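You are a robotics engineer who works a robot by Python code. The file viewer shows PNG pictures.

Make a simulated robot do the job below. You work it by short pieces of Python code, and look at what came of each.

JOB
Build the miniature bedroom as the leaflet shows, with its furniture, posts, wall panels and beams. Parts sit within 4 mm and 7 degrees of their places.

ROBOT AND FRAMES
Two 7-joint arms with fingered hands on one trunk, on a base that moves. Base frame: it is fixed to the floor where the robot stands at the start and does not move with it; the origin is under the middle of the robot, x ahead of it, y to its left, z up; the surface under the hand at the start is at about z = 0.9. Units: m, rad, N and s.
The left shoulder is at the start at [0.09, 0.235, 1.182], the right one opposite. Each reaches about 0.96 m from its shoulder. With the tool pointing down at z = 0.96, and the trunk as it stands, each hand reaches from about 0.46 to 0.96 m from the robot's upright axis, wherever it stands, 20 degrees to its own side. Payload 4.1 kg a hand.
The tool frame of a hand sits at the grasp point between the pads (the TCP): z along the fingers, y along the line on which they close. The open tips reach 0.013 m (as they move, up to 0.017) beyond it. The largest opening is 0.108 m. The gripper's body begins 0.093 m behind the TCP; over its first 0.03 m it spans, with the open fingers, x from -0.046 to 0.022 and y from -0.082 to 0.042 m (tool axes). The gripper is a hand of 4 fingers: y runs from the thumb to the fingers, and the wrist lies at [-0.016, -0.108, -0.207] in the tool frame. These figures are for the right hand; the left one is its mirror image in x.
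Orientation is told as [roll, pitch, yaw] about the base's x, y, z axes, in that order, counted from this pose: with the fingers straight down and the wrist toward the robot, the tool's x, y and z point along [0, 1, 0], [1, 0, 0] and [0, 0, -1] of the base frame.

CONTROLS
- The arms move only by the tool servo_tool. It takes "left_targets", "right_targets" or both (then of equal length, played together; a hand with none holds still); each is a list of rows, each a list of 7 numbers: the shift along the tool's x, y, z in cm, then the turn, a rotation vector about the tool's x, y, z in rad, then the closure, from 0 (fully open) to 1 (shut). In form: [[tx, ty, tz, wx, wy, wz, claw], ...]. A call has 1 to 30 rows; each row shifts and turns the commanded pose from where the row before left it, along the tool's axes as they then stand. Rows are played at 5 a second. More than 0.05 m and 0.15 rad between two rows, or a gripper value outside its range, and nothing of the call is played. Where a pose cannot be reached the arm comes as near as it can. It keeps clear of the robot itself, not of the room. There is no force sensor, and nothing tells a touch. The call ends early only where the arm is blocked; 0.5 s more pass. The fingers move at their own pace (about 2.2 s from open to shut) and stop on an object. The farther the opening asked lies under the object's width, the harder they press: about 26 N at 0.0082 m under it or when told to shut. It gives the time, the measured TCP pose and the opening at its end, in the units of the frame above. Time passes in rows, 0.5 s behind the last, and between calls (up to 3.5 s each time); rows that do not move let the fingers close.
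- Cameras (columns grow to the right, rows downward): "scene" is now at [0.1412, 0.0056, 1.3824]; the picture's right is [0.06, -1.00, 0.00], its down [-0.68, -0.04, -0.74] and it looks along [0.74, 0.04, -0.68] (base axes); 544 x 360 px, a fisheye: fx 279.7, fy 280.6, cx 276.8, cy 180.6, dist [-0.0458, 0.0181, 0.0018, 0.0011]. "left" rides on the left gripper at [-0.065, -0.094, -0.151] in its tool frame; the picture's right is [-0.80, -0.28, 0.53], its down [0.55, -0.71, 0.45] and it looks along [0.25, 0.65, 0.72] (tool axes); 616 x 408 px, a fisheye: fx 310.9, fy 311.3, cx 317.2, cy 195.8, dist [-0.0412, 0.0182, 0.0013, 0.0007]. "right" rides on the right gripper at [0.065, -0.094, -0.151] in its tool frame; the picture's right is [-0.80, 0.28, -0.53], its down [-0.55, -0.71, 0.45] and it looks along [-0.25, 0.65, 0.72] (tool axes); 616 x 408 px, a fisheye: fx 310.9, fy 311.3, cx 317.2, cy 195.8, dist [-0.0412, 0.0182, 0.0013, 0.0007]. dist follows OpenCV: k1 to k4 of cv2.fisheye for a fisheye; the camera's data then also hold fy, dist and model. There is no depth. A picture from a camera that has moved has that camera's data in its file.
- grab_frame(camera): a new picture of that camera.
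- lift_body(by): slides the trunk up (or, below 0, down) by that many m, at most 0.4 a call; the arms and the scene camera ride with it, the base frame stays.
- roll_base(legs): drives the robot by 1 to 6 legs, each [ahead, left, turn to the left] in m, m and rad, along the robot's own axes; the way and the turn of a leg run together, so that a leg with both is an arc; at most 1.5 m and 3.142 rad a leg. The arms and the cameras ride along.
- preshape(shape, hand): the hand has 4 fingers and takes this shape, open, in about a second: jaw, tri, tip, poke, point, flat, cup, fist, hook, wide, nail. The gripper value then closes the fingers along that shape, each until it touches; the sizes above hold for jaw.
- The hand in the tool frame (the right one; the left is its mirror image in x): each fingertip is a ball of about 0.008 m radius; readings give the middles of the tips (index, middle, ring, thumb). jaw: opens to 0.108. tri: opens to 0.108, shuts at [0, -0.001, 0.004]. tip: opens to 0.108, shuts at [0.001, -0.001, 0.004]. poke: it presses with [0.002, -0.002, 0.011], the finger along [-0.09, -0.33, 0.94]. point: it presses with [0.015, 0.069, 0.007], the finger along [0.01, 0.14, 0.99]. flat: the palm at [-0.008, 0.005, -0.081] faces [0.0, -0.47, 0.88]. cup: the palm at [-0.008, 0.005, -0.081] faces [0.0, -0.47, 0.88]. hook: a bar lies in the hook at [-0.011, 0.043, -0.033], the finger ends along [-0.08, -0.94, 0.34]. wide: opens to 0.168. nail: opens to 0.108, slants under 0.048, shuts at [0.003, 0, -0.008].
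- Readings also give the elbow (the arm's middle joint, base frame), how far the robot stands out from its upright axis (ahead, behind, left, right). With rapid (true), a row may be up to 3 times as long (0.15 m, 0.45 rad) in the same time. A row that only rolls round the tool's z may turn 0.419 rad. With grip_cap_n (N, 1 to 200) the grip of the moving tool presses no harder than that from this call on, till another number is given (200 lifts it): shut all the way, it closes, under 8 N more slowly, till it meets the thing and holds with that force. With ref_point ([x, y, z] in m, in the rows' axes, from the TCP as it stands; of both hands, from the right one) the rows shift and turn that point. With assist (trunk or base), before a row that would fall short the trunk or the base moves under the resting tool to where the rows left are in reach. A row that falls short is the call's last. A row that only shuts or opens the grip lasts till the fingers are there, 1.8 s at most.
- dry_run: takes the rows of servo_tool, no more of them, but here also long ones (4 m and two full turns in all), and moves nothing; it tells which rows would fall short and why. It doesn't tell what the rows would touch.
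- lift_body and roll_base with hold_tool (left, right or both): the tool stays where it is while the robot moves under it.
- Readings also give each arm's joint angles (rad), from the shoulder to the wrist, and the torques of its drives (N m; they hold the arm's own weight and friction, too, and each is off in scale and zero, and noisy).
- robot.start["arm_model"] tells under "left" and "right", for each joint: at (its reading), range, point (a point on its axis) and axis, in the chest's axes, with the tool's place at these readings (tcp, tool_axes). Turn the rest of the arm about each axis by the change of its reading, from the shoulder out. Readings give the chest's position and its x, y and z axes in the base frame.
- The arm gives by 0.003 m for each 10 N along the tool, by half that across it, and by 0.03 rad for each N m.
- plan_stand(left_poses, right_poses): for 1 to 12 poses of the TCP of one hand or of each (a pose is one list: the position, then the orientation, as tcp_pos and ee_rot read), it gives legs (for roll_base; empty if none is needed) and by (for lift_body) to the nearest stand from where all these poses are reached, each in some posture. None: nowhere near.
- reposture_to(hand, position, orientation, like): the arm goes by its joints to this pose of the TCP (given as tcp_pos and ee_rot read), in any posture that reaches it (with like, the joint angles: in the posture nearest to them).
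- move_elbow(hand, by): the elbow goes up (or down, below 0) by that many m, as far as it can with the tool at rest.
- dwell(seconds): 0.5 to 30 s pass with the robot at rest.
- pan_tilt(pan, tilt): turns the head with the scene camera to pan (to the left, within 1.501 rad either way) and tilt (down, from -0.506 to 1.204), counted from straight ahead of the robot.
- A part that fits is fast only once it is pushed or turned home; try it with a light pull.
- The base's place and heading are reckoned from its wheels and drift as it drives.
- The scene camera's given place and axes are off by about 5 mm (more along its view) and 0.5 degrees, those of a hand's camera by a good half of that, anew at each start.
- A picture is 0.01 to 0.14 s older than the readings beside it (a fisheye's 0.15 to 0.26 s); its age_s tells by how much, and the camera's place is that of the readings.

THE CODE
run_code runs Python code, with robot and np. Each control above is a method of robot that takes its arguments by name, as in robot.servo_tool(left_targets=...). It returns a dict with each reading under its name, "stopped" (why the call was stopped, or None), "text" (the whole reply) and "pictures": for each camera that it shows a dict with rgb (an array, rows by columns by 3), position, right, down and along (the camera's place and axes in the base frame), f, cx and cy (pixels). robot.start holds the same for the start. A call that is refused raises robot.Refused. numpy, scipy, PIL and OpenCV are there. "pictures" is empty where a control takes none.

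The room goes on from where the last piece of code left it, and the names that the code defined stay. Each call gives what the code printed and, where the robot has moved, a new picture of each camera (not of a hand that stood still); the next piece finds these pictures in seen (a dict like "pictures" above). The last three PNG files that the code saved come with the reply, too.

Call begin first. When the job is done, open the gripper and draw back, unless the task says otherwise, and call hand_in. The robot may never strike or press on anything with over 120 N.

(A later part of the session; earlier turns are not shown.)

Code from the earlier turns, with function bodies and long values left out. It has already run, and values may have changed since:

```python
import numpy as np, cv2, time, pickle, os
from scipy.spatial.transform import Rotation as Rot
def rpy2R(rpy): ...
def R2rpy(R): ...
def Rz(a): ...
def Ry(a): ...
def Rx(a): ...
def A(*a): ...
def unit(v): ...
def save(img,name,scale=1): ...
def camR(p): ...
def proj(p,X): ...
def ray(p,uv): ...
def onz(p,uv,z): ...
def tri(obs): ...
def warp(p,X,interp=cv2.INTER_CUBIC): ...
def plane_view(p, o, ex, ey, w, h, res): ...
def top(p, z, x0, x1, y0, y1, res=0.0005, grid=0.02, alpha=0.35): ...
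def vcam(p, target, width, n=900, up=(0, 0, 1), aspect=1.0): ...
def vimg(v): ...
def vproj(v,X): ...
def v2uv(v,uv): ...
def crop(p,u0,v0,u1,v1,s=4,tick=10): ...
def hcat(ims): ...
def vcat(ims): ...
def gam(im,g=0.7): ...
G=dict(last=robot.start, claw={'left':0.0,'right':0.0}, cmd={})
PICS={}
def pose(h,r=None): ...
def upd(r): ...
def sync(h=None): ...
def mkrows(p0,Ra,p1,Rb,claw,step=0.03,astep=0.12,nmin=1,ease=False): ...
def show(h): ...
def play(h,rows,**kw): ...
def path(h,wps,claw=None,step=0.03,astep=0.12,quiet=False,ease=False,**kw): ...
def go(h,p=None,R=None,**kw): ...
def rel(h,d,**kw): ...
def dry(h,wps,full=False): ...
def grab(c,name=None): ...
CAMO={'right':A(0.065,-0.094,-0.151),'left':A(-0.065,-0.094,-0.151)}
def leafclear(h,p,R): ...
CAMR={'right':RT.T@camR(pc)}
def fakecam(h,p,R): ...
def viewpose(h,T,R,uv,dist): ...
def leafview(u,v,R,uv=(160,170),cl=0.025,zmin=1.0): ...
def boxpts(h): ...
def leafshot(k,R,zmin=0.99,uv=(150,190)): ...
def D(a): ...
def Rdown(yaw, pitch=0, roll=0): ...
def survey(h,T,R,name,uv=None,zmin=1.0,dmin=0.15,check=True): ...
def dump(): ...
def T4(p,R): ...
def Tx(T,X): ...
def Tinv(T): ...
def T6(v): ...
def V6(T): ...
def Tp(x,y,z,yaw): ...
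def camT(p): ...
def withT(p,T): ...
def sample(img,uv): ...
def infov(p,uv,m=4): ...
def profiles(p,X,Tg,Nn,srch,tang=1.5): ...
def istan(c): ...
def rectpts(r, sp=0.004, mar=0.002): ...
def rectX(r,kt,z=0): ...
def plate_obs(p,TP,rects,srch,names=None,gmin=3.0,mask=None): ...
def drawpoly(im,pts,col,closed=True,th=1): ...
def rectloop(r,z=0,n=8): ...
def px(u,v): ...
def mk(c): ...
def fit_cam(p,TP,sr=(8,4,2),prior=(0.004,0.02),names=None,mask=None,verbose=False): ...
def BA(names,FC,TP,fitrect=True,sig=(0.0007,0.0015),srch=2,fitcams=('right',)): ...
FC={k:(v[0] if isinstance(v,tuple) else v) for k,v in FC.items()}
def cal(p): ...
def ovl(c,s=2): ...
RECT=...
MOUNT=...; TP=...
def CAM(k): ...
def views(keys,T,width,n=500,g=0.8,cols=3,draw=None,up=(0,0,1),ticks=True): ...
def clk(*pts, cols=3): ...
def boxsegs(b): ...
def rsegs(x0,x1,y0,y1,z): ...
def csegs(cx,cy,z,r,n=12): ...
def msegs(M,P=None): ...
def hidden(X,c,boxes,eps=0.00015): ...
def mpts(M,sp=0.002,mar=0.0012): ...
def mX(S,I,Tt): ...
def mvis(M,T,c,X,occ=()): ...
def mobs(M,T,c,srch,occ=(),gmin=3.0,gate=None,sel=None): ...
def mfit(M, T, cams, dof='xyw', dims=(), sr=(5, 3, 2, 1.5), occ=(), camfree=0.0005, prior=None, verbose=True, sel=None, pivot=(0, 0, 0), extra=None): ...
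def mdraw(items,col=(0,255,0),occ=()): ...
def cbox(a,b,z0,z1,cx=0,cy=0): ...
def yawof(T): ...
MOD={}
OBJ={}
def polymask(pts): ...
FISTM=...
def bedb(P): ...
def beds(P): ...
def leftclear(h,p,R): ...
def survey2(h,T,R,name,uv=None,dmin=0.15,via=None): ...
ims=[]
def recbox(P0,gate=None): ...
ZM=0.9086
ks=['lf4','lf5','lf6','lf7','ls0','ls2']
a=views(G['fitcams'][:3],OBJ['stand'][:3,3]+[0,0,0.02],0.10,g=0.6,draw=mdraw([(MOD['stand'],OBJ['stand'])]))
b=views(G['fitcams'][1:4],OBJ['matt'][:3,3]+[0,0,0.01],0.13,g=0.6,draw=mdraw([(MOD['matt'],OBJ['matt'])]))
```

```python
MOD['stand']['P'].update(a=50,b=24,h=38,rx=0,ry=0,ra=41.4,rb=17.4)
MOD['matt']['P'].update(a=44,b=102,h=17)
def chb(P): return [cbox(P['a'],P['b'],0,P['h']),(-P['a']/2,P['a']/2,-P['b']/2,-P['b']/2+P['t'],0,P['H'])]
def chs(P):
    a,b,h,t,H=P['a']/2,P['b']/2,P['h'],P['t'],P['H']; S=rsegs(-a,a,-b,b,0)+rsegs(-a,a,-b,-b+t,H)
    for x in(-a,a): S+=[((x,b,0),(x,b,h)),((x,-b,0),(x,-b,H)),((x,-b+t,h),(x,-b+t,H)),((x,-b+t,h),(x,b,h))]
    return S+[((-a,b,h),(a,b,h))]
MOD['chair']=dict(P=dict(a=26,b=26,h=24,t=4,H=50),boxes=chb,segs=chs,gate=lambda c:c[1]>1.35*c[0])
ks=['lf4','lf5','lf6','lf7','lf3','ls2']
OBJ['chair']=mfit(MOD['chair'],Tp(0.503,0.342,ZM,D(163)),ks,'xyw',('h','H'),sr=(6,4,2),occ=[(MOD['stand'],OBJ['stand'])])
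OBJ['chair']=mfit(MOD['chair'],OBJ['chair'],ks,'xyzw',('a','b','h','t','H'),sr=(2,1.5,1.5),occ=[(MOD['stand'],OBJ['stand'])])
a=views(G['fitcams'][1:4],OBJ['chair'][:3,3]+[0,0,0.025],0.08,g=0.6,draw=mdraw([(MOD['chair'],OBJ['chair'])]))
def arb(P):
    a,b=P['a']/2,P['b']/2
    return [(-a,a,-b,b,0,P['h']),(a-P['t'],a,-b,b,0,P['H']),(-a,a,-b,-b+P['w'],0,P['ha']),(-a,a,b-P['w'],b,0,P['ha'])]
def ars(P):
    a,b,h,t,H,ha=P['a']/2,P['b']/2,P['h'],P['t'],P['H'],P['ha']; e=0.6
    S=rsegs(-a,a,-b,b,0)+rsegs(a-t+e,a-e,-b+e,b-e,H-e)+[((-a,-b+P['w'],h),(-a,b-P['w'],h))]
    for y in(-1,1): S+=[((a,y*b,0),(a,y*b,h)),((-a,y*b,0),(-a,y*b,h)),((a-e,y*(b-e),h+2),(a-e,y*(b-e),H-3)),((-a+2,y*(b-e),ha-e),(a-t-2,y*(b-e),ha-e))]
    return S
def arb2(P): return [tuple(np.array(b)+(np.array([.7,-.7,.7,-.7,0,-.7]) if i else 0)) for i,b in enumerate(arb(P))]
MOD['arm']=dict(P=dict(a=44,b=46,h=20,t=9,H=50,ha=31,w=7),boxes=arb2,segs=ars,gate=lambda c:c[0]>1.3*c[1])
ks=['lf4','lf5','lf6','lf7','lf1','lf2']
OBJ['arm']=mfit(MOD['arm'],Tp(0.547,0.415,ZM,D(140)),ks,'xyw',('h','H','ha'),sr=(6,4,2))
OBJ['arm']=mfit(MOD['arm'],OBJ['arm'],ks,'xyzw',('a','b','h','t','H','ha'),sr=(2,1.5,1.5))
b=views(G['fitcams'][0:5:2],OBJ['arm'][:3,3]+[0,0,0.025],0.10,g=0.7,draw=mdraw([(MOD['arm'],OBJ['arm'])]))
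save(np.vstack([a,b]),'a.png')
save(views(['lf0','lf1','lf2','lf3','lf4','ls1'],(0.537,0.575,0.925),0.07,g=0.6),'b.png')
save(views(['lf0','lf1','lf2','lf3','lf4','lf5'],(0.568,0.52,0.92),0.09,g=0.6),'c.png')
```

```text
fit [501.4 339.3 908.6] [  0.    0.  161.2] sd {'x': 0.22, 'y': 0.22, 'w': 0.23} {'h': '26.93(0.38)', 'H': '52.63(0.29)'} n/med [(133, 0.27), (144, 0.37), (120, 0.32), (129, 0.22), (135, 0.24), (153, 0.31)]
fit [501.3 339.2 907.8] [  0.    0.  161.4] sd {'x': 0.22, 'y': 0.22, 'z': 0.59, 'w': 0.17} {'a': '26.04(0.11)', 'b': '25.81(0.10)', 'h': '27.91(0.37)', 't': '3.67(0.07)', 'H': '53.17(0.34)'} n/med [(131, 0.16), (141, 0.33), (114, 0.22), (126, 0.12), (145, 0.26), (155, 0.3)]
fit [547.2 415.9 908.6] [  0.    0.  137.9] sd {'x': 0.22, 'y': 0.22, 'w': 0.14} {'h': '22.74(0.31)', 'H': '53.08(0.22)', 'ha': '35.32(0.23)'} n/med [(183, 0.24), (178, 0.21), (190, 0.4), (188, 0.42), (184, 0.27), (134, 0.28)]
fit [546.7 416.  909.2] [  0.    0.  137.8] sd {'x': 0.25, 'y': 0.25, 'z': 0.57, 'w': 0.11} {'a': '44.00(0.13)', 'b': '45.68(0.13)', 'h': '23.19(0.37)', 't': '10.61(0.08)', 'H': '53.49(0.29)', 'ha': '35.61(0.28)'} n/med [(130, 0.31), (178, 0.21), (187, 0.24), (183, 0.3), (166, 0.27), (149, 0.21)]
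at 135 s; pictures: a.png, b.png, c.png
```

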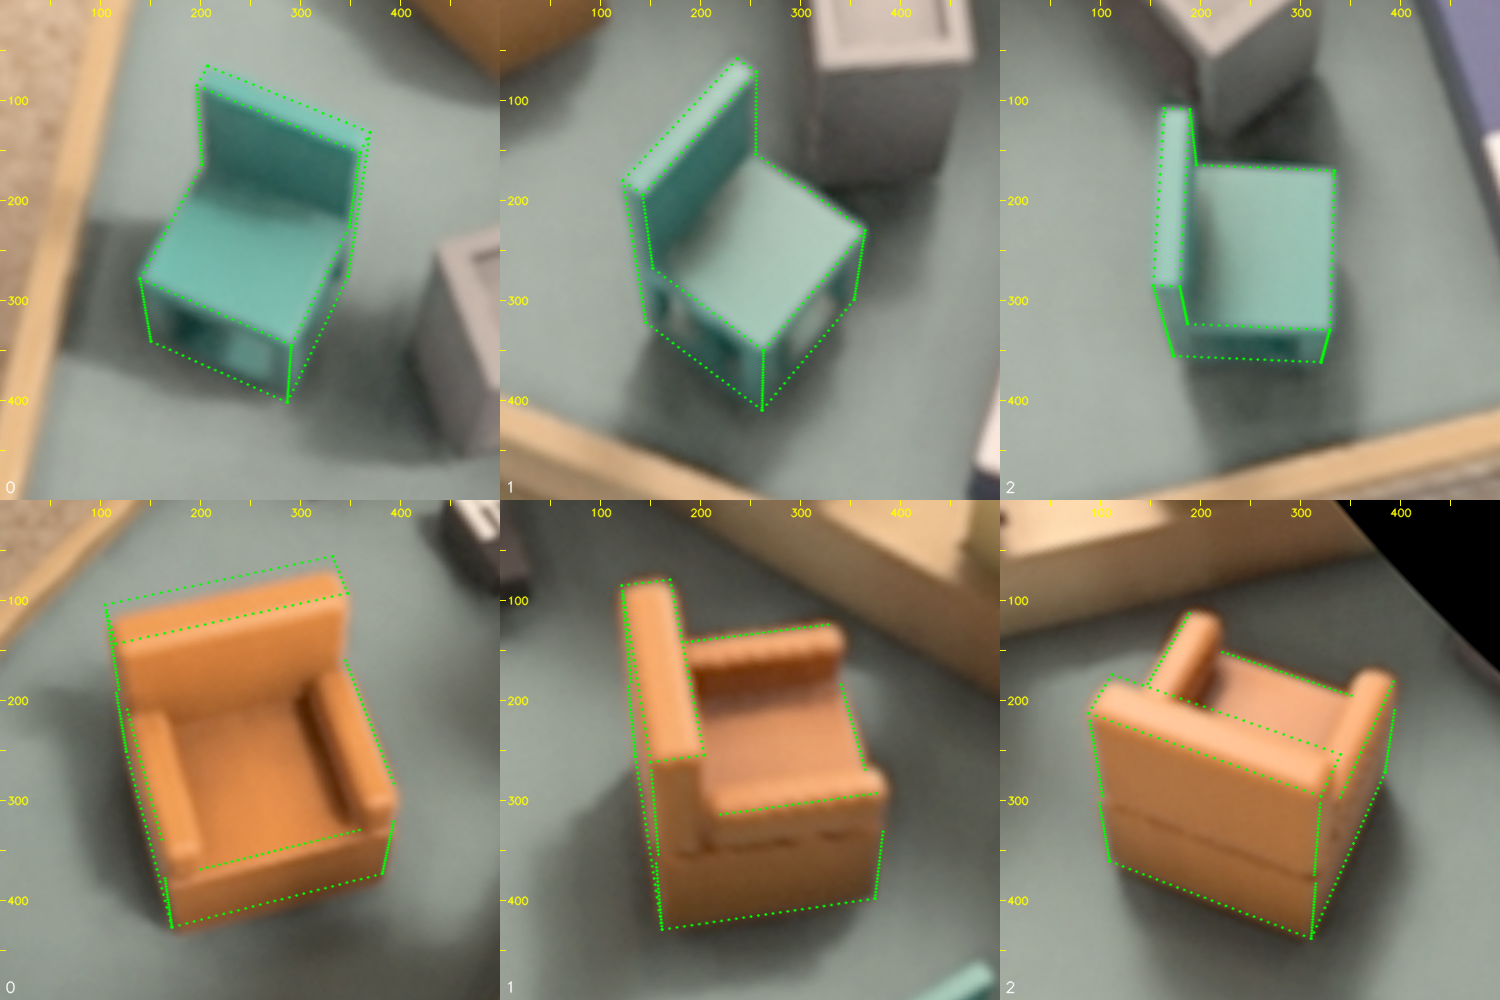

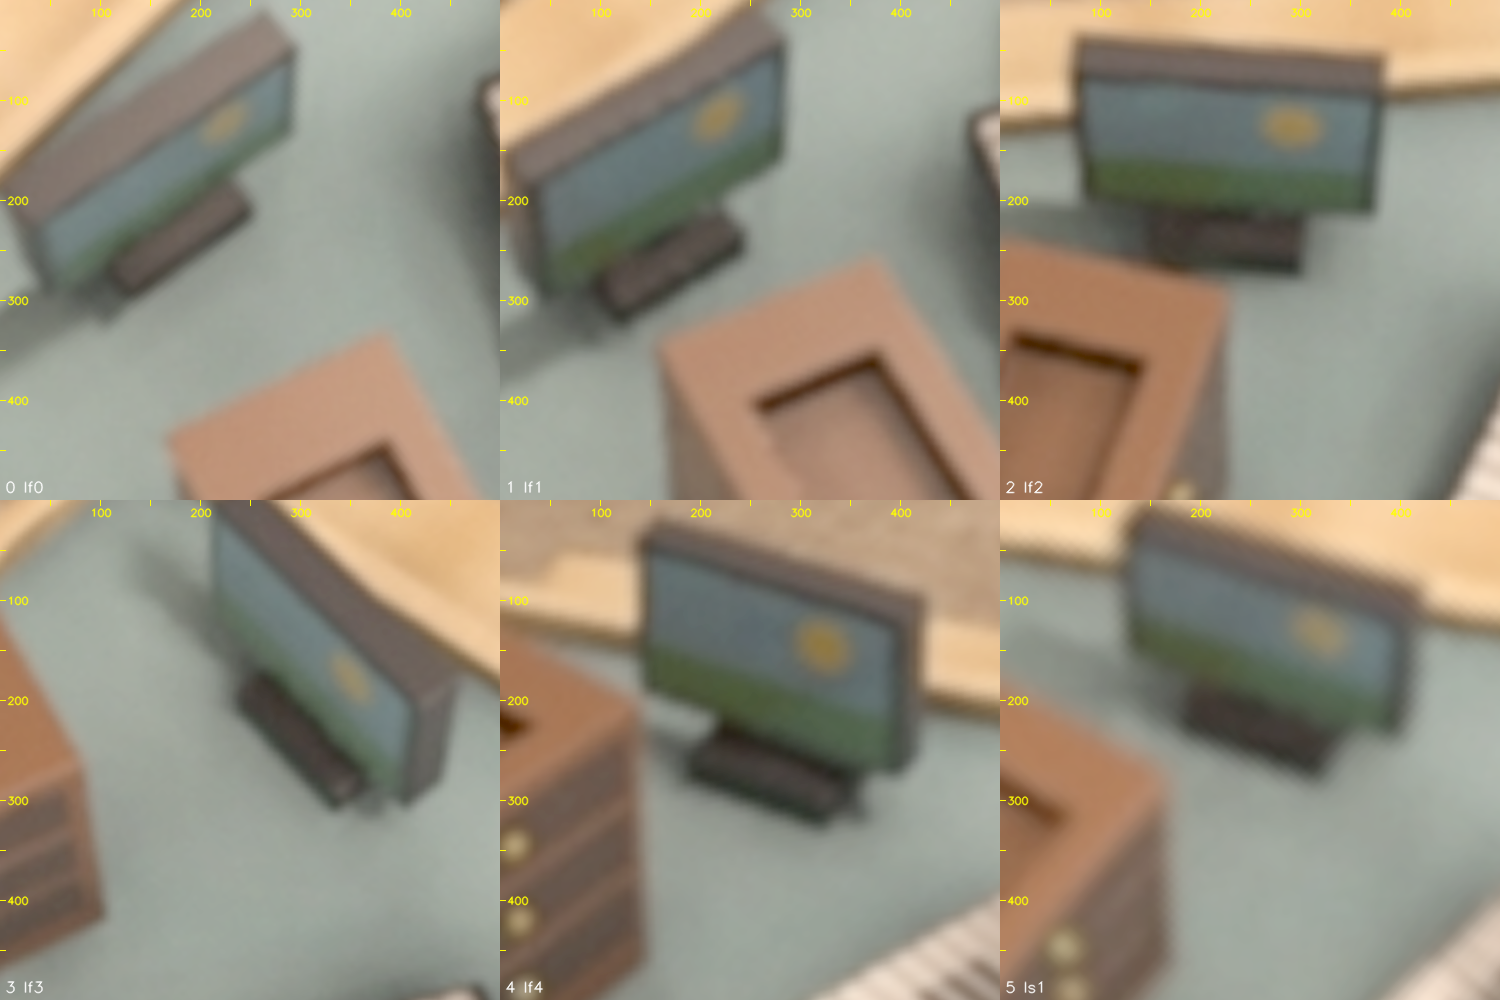

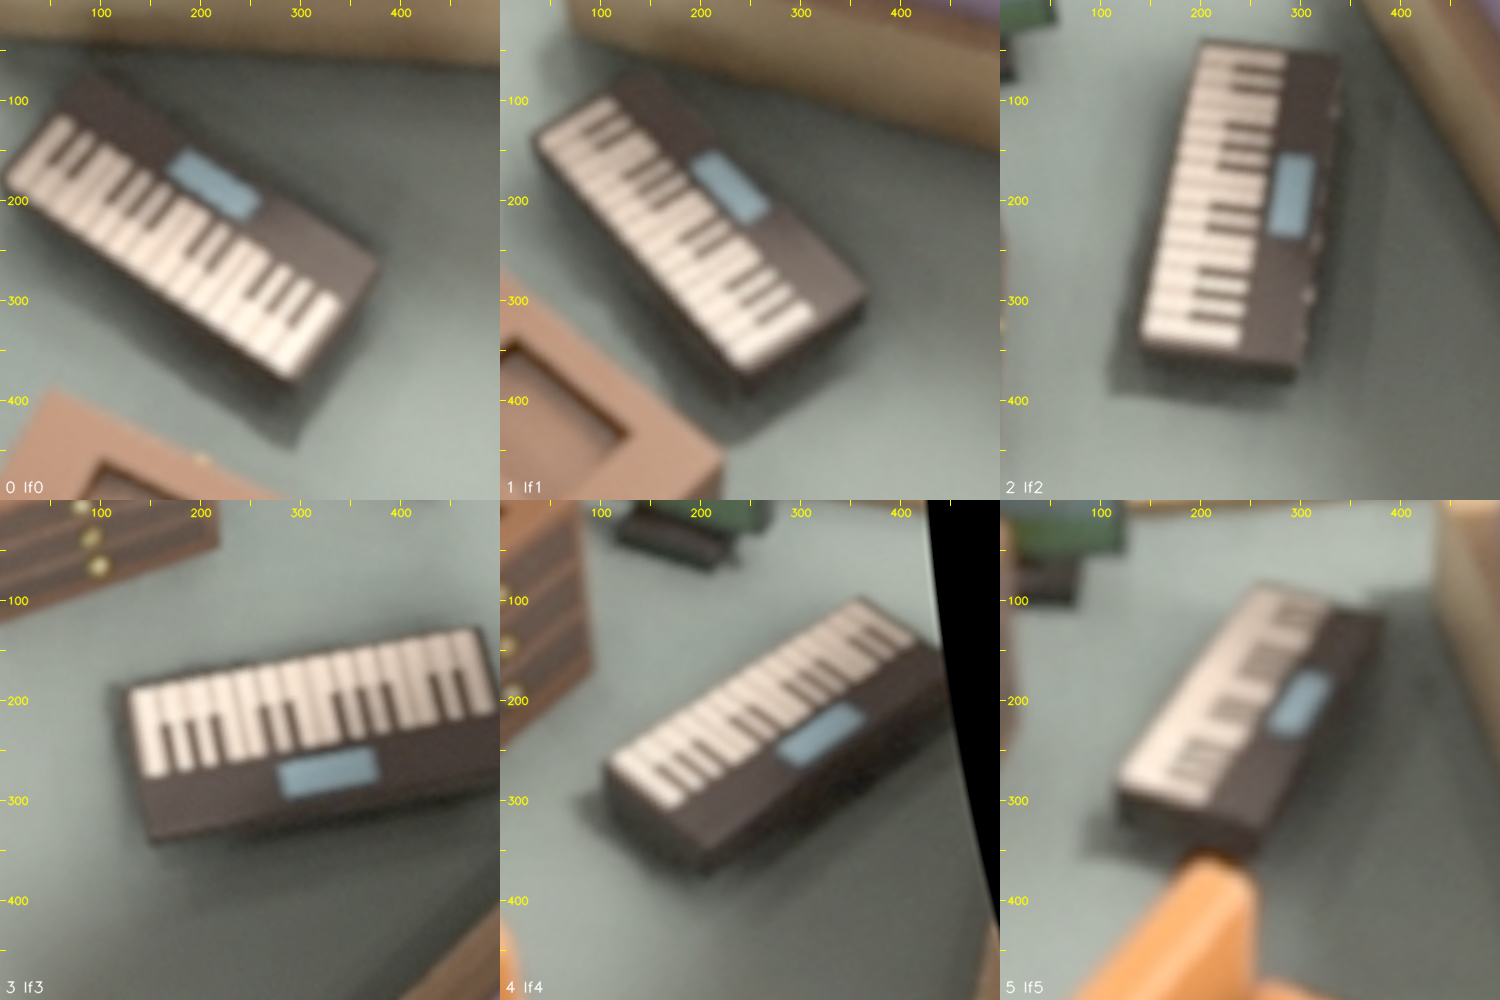

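```python
MOD['chair']['P'].update(a=26,b=26,h=27.5,t=4,H=53)
MOD['arm']['P'].update(a=44,b=46,h=22,t=9.5,H=52.5,ha=34.5)
path('left',[((0.50,0.43,1.09),None),((0.56,0.15,1.09),Rdown(0))])
upd(robot.preshape(shape='tip',hand='left'))
R=Rdown(0,-15,55)
p=viewpose('right',(0.56,0.15,1.12),R,(150,200),0.27); print(p)
print(dry('right',[(p,R)]))
go('right',p,R)
def claw(h,c,n=1,**kw):
    G['claw'][h]=c
    r=upd(robot.servo_tool(**{h+'_targets':[[0,0,0,0,0,0,c]]*n},**kw)); return r
TAB={}
ims=[]
for sh in('tip','tri','jaw'):
    G['claw']['left']=0; upd(robot.preshape(shape=sh,hand='left')); TAB[sh]=[]
    for c in(0,0.2,0.4,0.6,0.7,0.8,0.9,1.0):
        r=claw('left',c,2); TAB[sh].append((c,r['left_gripper_width'],np.array(r['left_fingertips'])))
        print(sh,c,r['left_gripper_width'],np.round(np.array(r['left_fingertips'])*1000,1).tolist())
        if c in(0.4,0.8):
            pc=grab('right','h_%s_%.1f'%(sh,c)); pc['other']=pose('left'); pc['ft']=np.array(r['left_fingertips']); ims.append(cal(pc))
save(views(ims[0::2]+ims[1::2],(0.55,0.15,1.14),0.22,g=0.7),'a.png')
```

```text
left pos [0.5551 0.1488 1.089 ] rpy(deg) [-0.  -0.2 -0.1] w 0.0000 | err mm [-4.9 -1.2 -1. ] deg [-0.  -0.2 -0.1]
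[0.5578 0.0083 1.0738]
every row is in reach
right fingertips at the last pose, as now bent (base frame): [[0.56, -0.003, 1.093], [0.542, -0.049, 1.099], [0.542, -0.062, 1.087], [0.569, -0.014, 1.105]]
right pos [0.5549 0.0088 1.0742] rpy(deg) [ 55.1 -14.8  -0.2] w 0.0000 | err mm [-2.9  0.5  0.4] deg [ 0.1  0.2 -0.2]
tip 0 0.1011 [[0.4, 61.7, 2.2], [9.4, -4.4, -51.4], [27.0, -7.9, -60.8], [7.5, -61.2, 1.8]]
tip 0.2 0.0799 [[-1.0, 40.1, 5.1], [9.3, -4.9, -53.7], [27.1, -8.0, -62.0], [5.0, -45.4, 3.8]]
tip 0.4 0.0635 [[0.3, 39.3, 3.7], [8.8, -3.9, -50.7], [27.5, -6.9, -60.1], [4.1, -40.0, 2.5]]
tip 0.6 0.0438 [[0.1, 28.9, 3.3], [10.1, -4.0, -51.0], [26.9, -7.6, -59.7], [2.5, -30.2, 2.7]]
tip 0.7 0.0312 [[0.1, 23.4, 3.7], [9.5, -4.0, -51.4], [27.6, -7.6, -60.3], [2.2, -24.6, 3.1]]
tip 0.8 0.02 [[0.6, 17.7, 4.1], [9.5, -4.0, -51.4], [27.6, -7.6, -60.3], [1.3, -17.9, 3.1]]
tip 0.9 0.0106 [[-1.2, 12.0, 4.2], [9.3, -4.2, -49.7], [27.5, -7.1, -59.8], [0.0, -14.2, 3.2]]
tip 1.0 0.0 [[-2.0, 4.3, 4.3], [9.4, -4.1, -54.9], [27.0, -7.7, -64.3], [-2.4, -4.9, 3.4]]
tri 0 0.1057 [[-10.1, 60.2, 3.5], [10.3, 61.0, 3.6], [27.6, -7.1, -60.2], [6.6, -61.2, 2.5]]
tri 0.2 0.0849 [[-8.2, 50.5, 4.2], [9.8, 50.9, 4.1], [27.7, -7.8, -58.8], [6.4, -50.7, 3.0]]
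tri 0.4 0.0632 [[-8.9, 40.2, 4.5], [10.5, 40.6, 3.7], [27.1, -8.1, -59.8], [3.8, -40.1, 1.8]]
tri 0.6 0.0441 [[-9.2, 29.2, 3.7], [9.9, 28.9, 3.2], [27.1, -8.1, -59.8], [1.9, -29.4, 3.3]]
tri 0.7 0.0311 [[-9.8, 24.6, 4.8], [9.5, 24.5, 3.5], [27.1, -8.1, -59.8], [1.9, -24.5, 3.4]]
tri 0.8 0.0224 [[-8.5, 17.5, 4.5], [10.1, 18.2, 4.2], [27.1, -8.1, -59.8], [1.0, -19.0, 3.1]]
tri 0.9 0.0097 [[-9.0, 12.3, 5.0], [8.9, 12.1, 3.7], [27.1, -8.1, -59.8], [0.4, -13.8, 2.9]]
tri 1.0 0.0 [[-8.4, 6.0, 5.1], [10.5, -6.0, -0.7], [27.3, -7.2, -62.9], [-2.6, -1.7, 0.8]]
jaw 0 0.1039 [[-7.9, 56.9, 4.6], [10.2, 61.2, 3.8], [28.3, 62.1, 0.0], [6.9, -61.3, 2.0]]
jaw 0.2 0.0864 [[-7.9, 51.2, 4.4], [10.5, 50.3, 3.7], [27.4, 51.4, -0.6], [5.5, -50.7, 3.1]]
jaw 0.4 0.0638 [[-7.2, 39.8, 4.0], [10.1, 40.0, 3.4], [27.9, 40.2, 0.4], [3.9, -38.8, 2.9]]
jaw 0.6 0.0437 [[-8.0, 28.9, 5.0], [9.2, 29.7, 3.8], [27.5, 30.2, 0.1], [2.2, -29.3, 2.9]]
jaw 0.7 0.0334 [[-8.7, 24.5, 4.0], [8.9, 24.6, 3.8], [27.2, 25.0, 0.0], [2.2, -24.8, 2.5]]
jaw 0.8 0.0203 [[-8.7, 16.9, 5.0], [10.0, 18.8, 3.9], [27.3, 19.2, -0.4], [-0.3, -17.9, 3.3]]
jaw 0.9 0.0116 [[-8.1, 6.3, 1.6], [10.2, 8.8, 2.2], [26.9, 14.1, 0.1], [-2.5, -4.0, 0.2]]
jaw 1.0 0.0 [[-7.2, 7.1, 4.9], [10.1, -0.8, 1.0], [27.0, 3.3, -0.5], [-2.6, -1.3, 1.1]]
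at 178 s; pictures: scene, right, left, a.png
```

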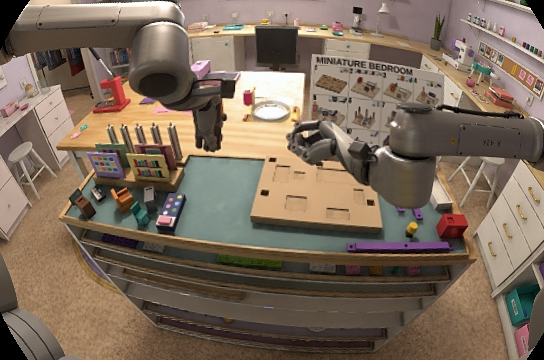

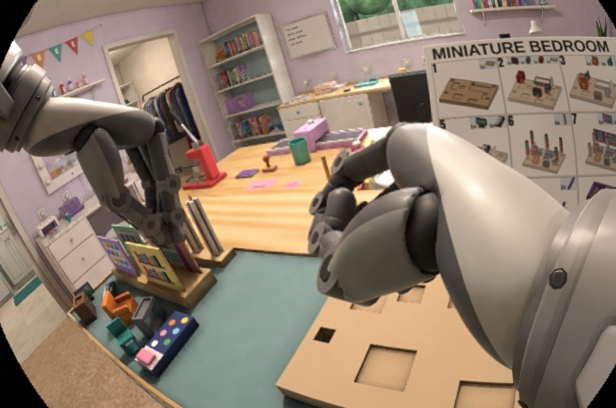

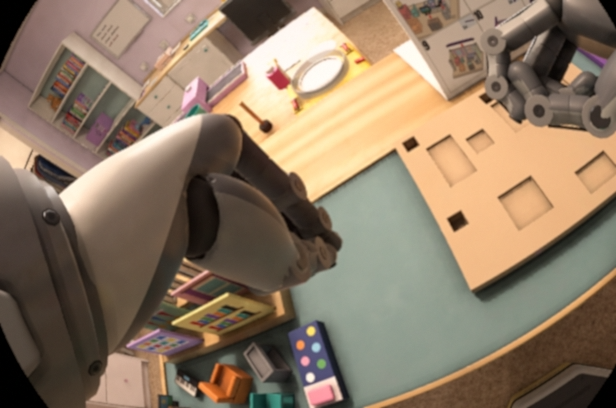

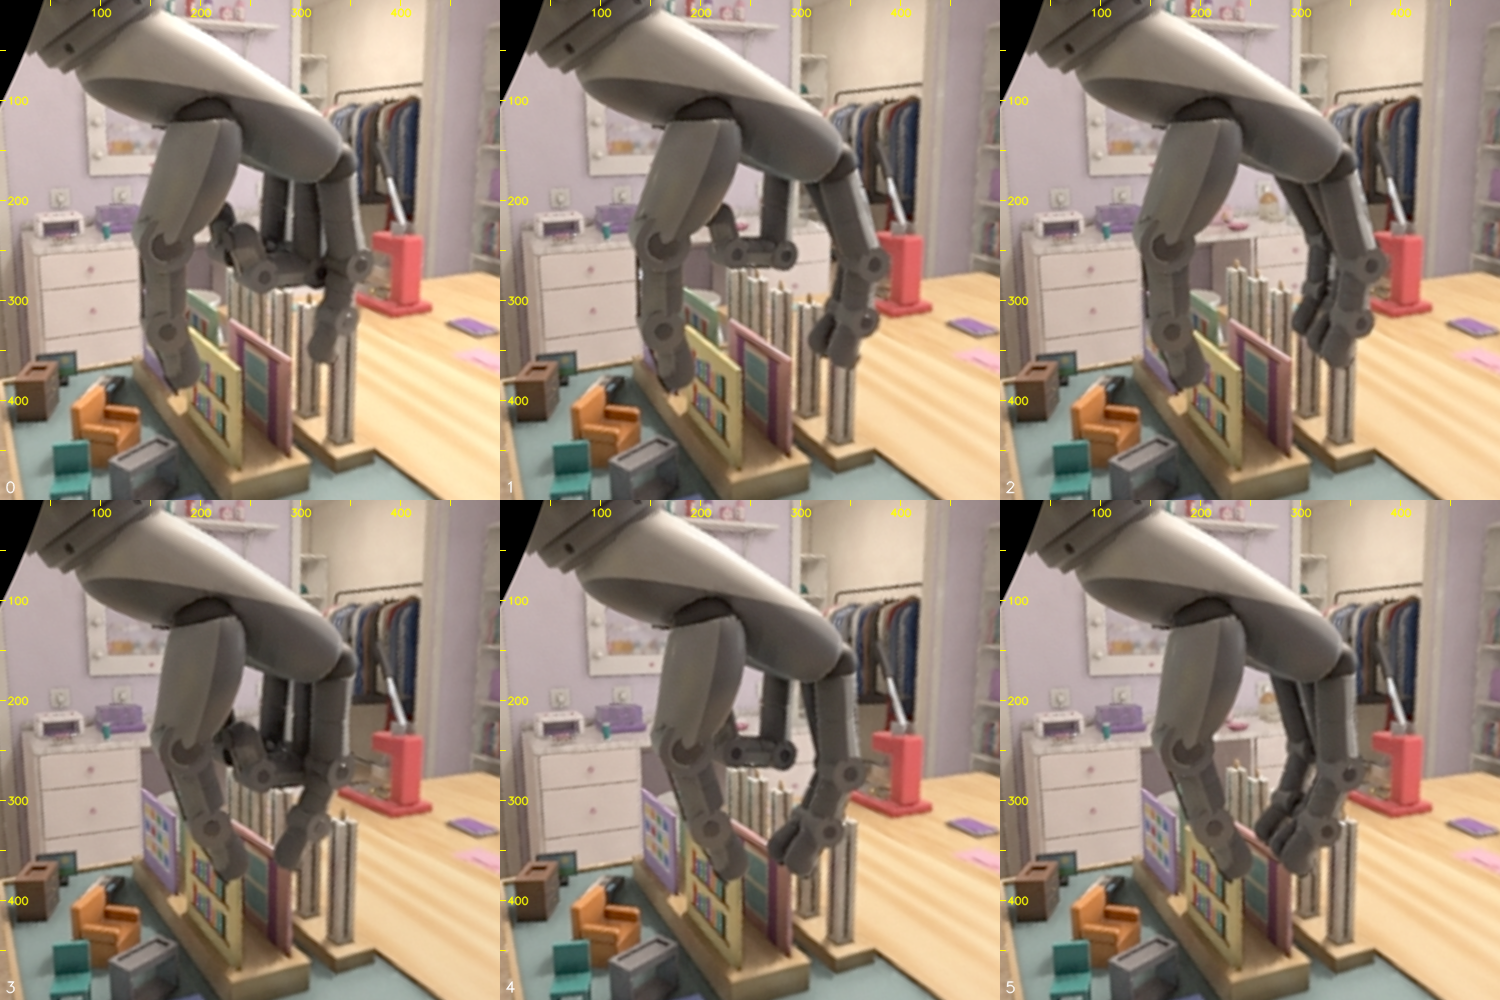

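```python
G['claw']['left']=0
# depth of recesses: fit the floor outline seen on the far walls
def platemodel(nm):
    r=RECT[nm]*1000; x0,x1,y0,y1=r[0]-r[2]/2,r[0]+r[2]/2,r[1]-r[3]/2,r[1]+r[3]/2
    return dict(P=dict(d=4.0),boxes=lambda P:[(x1,x1+60,y0-60,y1+60,-30,0),(x0-60,x0,y0-60,y1+60,-30,0),(x0-60,x1+60,y1,y1+60,-30,0),(x0-60,x1+60,y0-60,y0,-30,0)],segs=lambda P:rsegs(x0,x1,y0,y1,-P['d']))
for nm in('bed','desk','arm'):
    M=platemodel(nm); cs=[dict(FC[k],fixed=True) for k in('pc1','pc2','pc3','pr6','pl0')]
    mfit(M,TP,cs,'',('d',),sr=(2,1.5,1.2),camfree=0)
M=platemodel('FL'); M['P']['d']=18
mfit(M,TP,[FC[k] for k in('pl0','pl1','pl2','pr5','pr6')],'',('d',),sr=(4,2,1.2),camfree=0)
a=views(G['fitcams'][1:4],Tx(TP,A(-.125,.125,-0.005)),0.05,g=0.6,draw=mdraw([(M,TP)]))
T=OBJ['desk']
b=plane_view(CAM('pr4'),Tx(T,A(-.04,-.018,.055)),T[:3,0],[0,0,-1],0.08,0.06,0.0001)[:,::1].copy()
for z in range(0,50,10): cv2.line(b,(0,int((55-z)*10)),(30,int((55-z)*10)),(255,255,0),1); cv2.putText(b,str(z),(32,int((55-z)*10)),0,0.5,(255,255,0),1)
T=OBJ['stand']; c=gam(plane_view(cal(PICS['h_tri_0.4']),Tx(T,A(-.035,-.012,.055)),T[:3,0],[0,0,-1],0.07,0.06,0.0001),0.6).copy()
for z in range(0,50,10): cv2.line(c,(0,int((55-z)*10)),(30,int((55-z)*10)),(255,255,0),1); cv2.putText(c,str(z),(32,int((55-z)*10)),0,0.5,(255,255,0),1)
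save(vcat([a,hcat([b,c])]),'a.png')
```

```text
fit [711.9 -78.2 932.6] [-0.   0.  -4.2] sd {} {'d': '4.79(0.06)'} n/med [(55, 0.13), (54, 0.14), (55, 0.08), (55, 0.39), (82, 0.15)]
fit [711.9 -78.2 932.6] [-0.   0.  -4.2] sd {} {'d': '5.09(0.09)'} n/med [(46, 0.49), (70, 0.27), (52, 0.24), (69, 0.52), (30, 0.95)]
fit [711.9 -78.2 932.6] [-0.   0.  -4.2] sd {} {'d': '5.41(0.12)'} n/med [(43, 0.17), (51, 0.13), (41, 0.27), (40, 0.06), (55, 0.75)]
fit [711.9 -78.2 932.6] [-0.   0.  -4.2] sd {} {'d': '14.98(0.32)'} n/med [(16, 0.14), (13, 0.29), (16, 0.55), (13, 0.28), (17, 0.25)]
at 178 s; pictures: a.png
```

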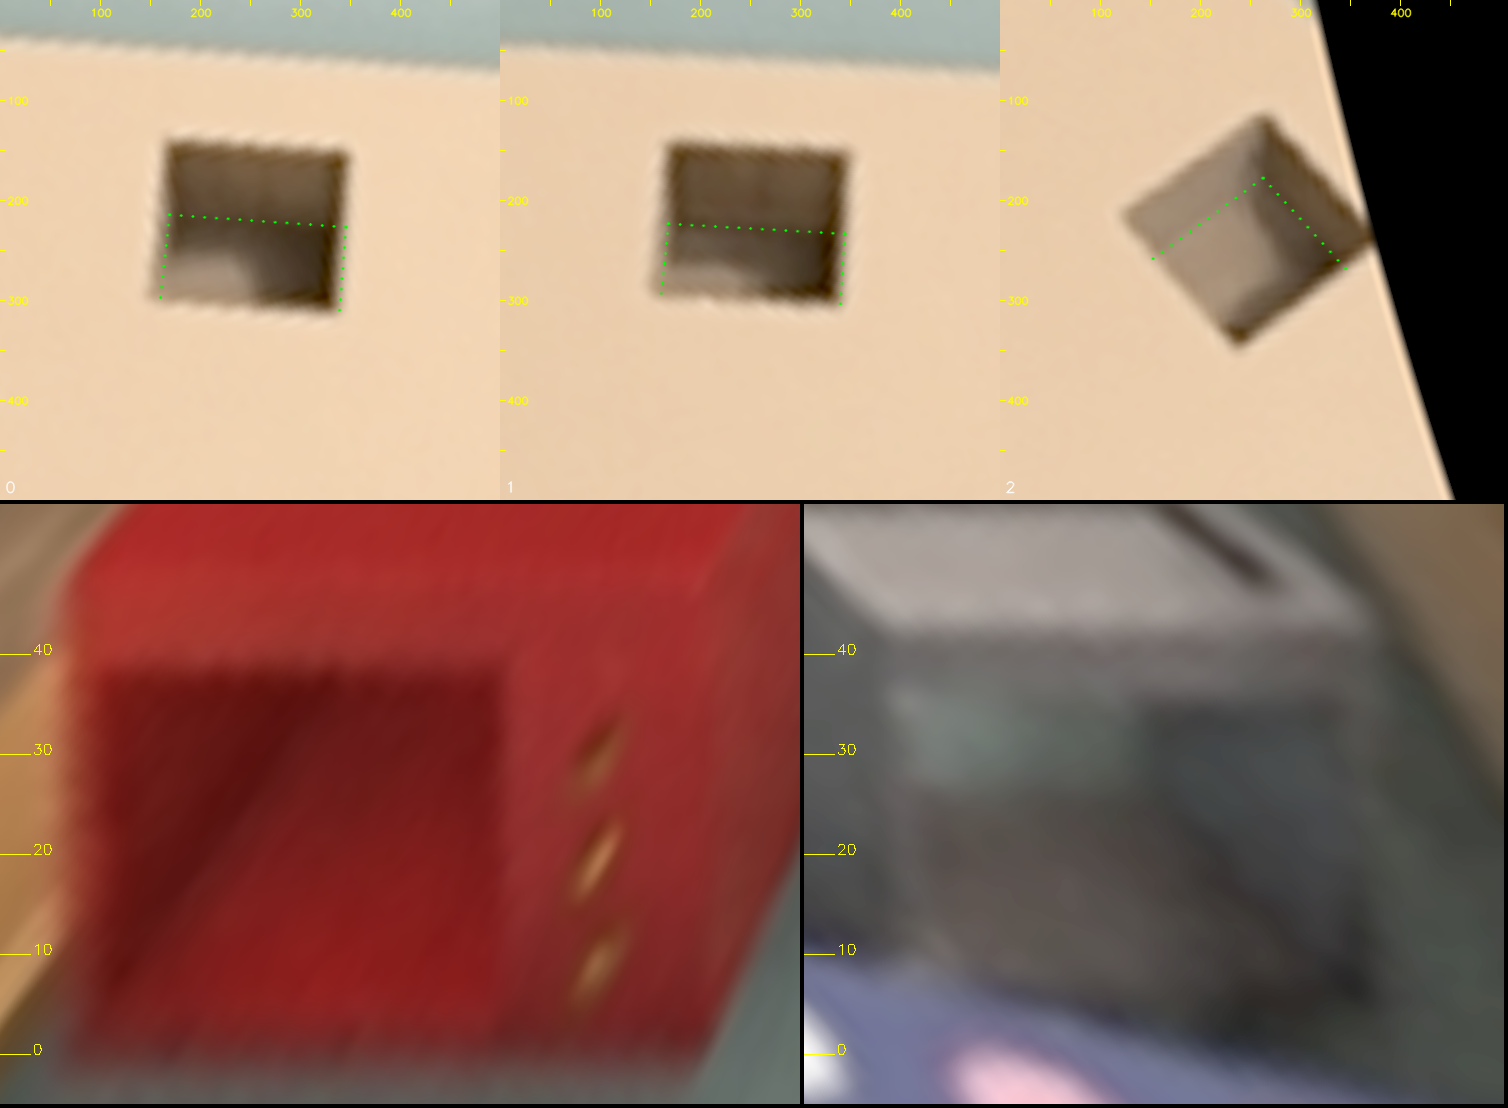

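```python
pc=PICS['h_tri_0.4']; pc['mask']=FISTM['right']
c0=cal(pc); c1,_=fit_cam(c0,TP,sr=(5,3,2),prior=(0.002,0.005),mask=pc['mask'],verbose=True)
its=[(MOD[k],OBJ[k]) for k in('stand','chair','arm','matt','dresser')]
save(views([c0,c1],(0.54,0.36,0.93),0.22,n=750,cols=2,g=0.6,draw=mdraw(its)),'a.png')
save(ovl(c0),'b.png')
print(pc['tcp'], pc['position'], G['last']['chest position'], G['last']['chest axes'])
```

```text
n 114 med 0.086 dv [-1.9  0.7  2.3] [-0.19  0.21 -0.2 ]
(array([0.5547, 0.0086, 1.0744]), array([[-0.21  ,  0.9664,  0.1482],
       [ 0.5707, -0.0019,  0.8212],
       [ 0.7939,  0.2571, -0.5511]])) [ 0.4263 -0.0794  1.1868] [0.0052, -0.0002, 1.1676] [[1.0, 0.0, -0.0039], [0.0, 1.0, 0.0], [0.0039, 0.0, 1.0]]
at 178 s; pictures: a.png, b.png
```

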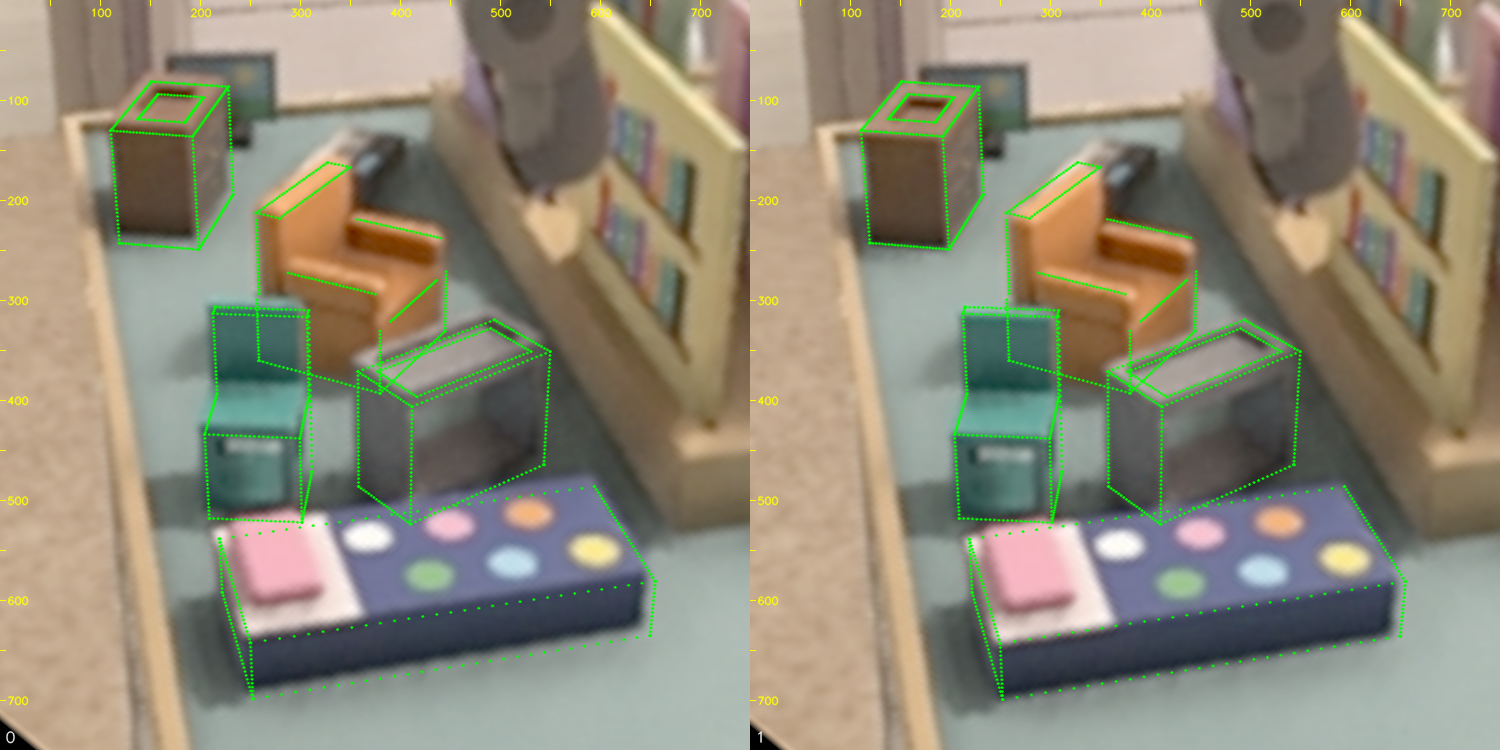

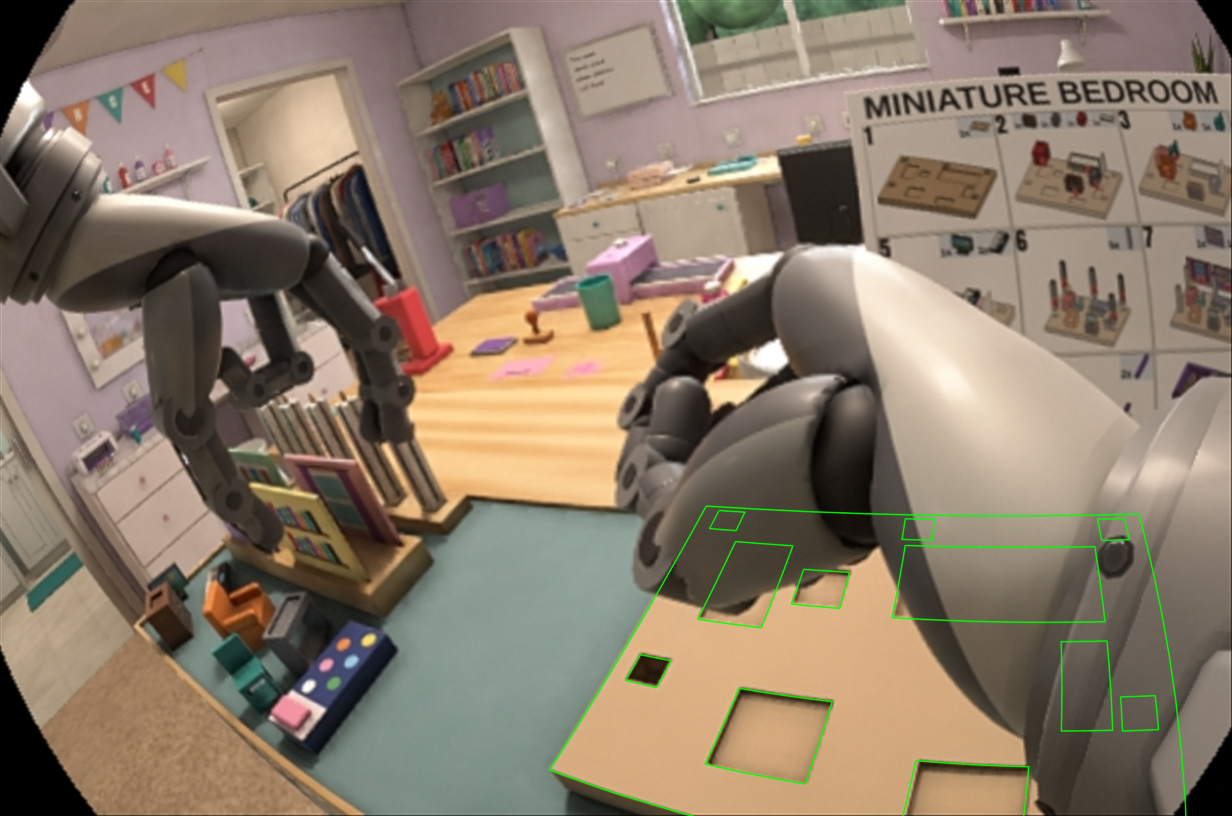

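```python
ZR=-0.005
def goalT(nm):
    if nm in('desk','chair','bed','stand','arm','dresser'): return TP@Tp(RECT[nm][0],RECT[nm][1],ZR,0)
def graspT(Tobj,pt,yaw,pitch=0,roll=0):
    # pt: contact centre in the object frame (mm); yaw: hand yaw relative to the object (deg)
    R=Tobj[:3,:3]@Rdown(yaw,pitch,roll); return Tx(Tobj,np.array(pt)*0.001)-R@A(0,0,0.0037),R
def yawpath(h,p,R,yaw_to=None):
    pass
def cyaw(h): return G.setdefault('yaw',{}).get(h)
def dryy(h,seq):
    # seq of (p,R); splits are by shortest rotation, so give steps under 180 deg
    t=dry(h,seq); return t.split('\n')[0][:260]
go('right',[0.55,-0.25,1.08],Rdown(-30))
for y in(-90,180):
    p,R=graspT(OBJ['desk'],(0,0,36),y); p2,R2=graspT(goalT('desk'),(0,0,36),y)
    print(y,np.degrees(R2rpy(R)),dryy('right',[(p+[0,0,.1],R),(p,R),(p+[0,0,.1],R),(p2+[0,0,.1],R2),(p2,R2)]))
```

```text
right pos [ 0.5482 -0.2486  1.0822] rpy(deg) [  0.3   0.  -30.1] w 0.0000 | err mm [-1.8  1.4  2.2] deg [ 0.2 -0.1 -0.1]
-90 [ 0.      0.     -2.3308] every row is in reach
180 [  0.       0.     -92.3308] right hand would fall short: row 5, 6 (row 5: joint 3, 6 at its end (1 is at the shoulder); short by 0.046 m and 0.175 rad; no clear posture reaches the last pose from here; it does with the base 0.1 m ahead and 0.0 to the left; it does with the tool turned by
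at 183 s; pictures: scene, right
```

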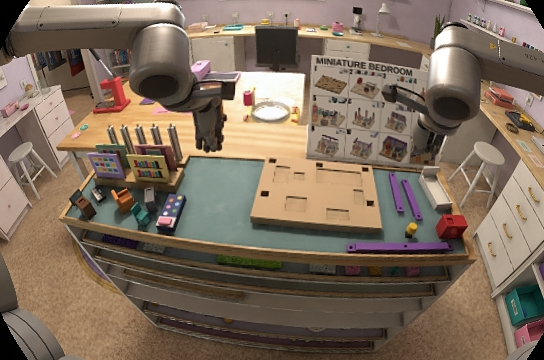

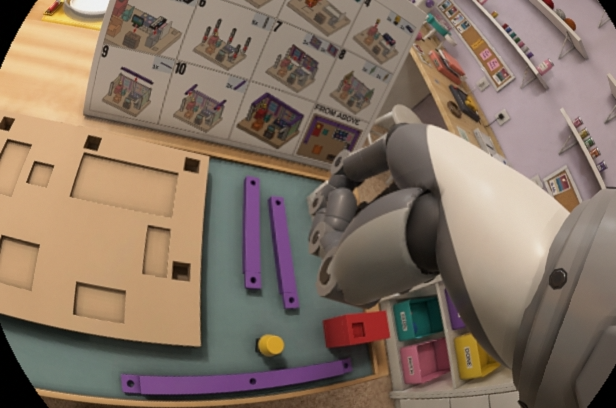

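```python
TTC={}
for h in('right','left'):
    vs=[]; ref=T4(CAMO[h],CAMR[h]); seen_=set()
    for k,p in PICS.items():
        if p['cam']!=h or k.startswith('h_'): continue
        vs.append(V6(Tinv(ref)@Tinv(T4(*p['tcp']))@camT(p)))
    vs=np.array(vs); TTC[h]=ref@T6(vs.mean(0)); print(h,len(vs),TTC[h][:3,3]*1000,vs.std(0)[:3]*1000,np.degrees(vs.std(0)[3:]))
def look(h,name=None,wait=0.5):
    if wait: upd(robot.dwell(seconds=wait))
    p=grab(h,name); c=cal(p); c['raw']=camT(p)
    if h!='scene':
        c['ft']=np.array(G['last'][h+'_fingertips']); c['cmd']=T4(*G['cmd'][h])
        if G['last'][h+'_shape']=='fist': c['mask']=FISTM[h]
    if name: FC[name]=c
    return c
def toolT(c):  # tool pose that belongs to this (possibly registered) camera pose
    return camT(c)@Tinv(T6(MOUNT[c['cam']]))@Tinv(TTC[c['cam']])
def tipdraw(c0):
    def d(im,v):
        for t in Tx(toolT(c0),c0['ft']):
            q=vproj(v,t); r=0.008*v['F']/np.linalg.norm(t-v['p']['position'])
            cv2.circle(im,(int(q[0]*16),int(q[1]*16)),int(r*16),(0,255,255),1,cv2.LINE_AA,4)
    return d
def both(*ds):
    def d(im,v):
        for f in ds: f(im,v)
    return d
def opening(h,w,n=2,**kw): return claw(h,float(np.clip(1-w/0.108,0,1)),n,**kw)
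def shape(h,s): 
    upd(robot.preshape(shape=s,hand=h)); G['claw'][h]=0.0
go('left',[0.5,0.3,1.15],Rdown(20))
shape('right','tri'); opening('right',0.058)
p,R=graspT(OBJ['desk'],(4,0,43),-90)
go('right',p+[0,0,0.035],R)
c=look('right')
T=mfit(MOD['desk'],OBJ['desk'],[c],'xyzw',camfree=0,prior=[0.004]*2+[0.002]+[.1]*3)
print('in tool',Tx(Tinv(toolT(c))@T,A(0.004,0,0.043))*1000, (toolT(c)[:3,3]-G['cmd']['right'][0])*1000)
save(views([c],p+[0,0,0.015],0.16,n=900,cols=1,draw=both(mdraw([(MOD['desk'],T)]),tipdraw(c))),'a.png')
```

```text
right 29 [  63.9104  -94.2284 -152.0775] [0.9458 0.9645 0.9514] [0.0848 0.1004 0.0718]
left 22 [ -65.2369  -92.7454 -151.2685] [0.8679 1.0291 0.7413] [0.0748 0.0645 0.0613]
left pos [0.4971 0.3014 1.1512] rpy(deg) [-0.3 -0.4 20.2] w 0.1057 | err mm [-2.9  1.4  1.2] deg [-0.1 -0.5  0.2]
right pos [ 0.5039 -0.3948  0.9899] rpy(deg) [ 0.2 -0.1 -2.6] w 0.0570 | err mm [-0.9 -0.5 -1.1] deg [ 0.2 -0.1 -0.3]
fit [ 503.9 -397.6  905.6] [ 0.   0.  87.6] sd {'x': 0.27, 'y': 0.14, 'z': 0.53, 'w': 0.17} {} n/med [(192, 0.18)]
in tool [-0.8014  1.4624 39.5643] [-2.2163  1.4079 -2.9151]
at 193 s; pictures: scene, right, left, a.png
```

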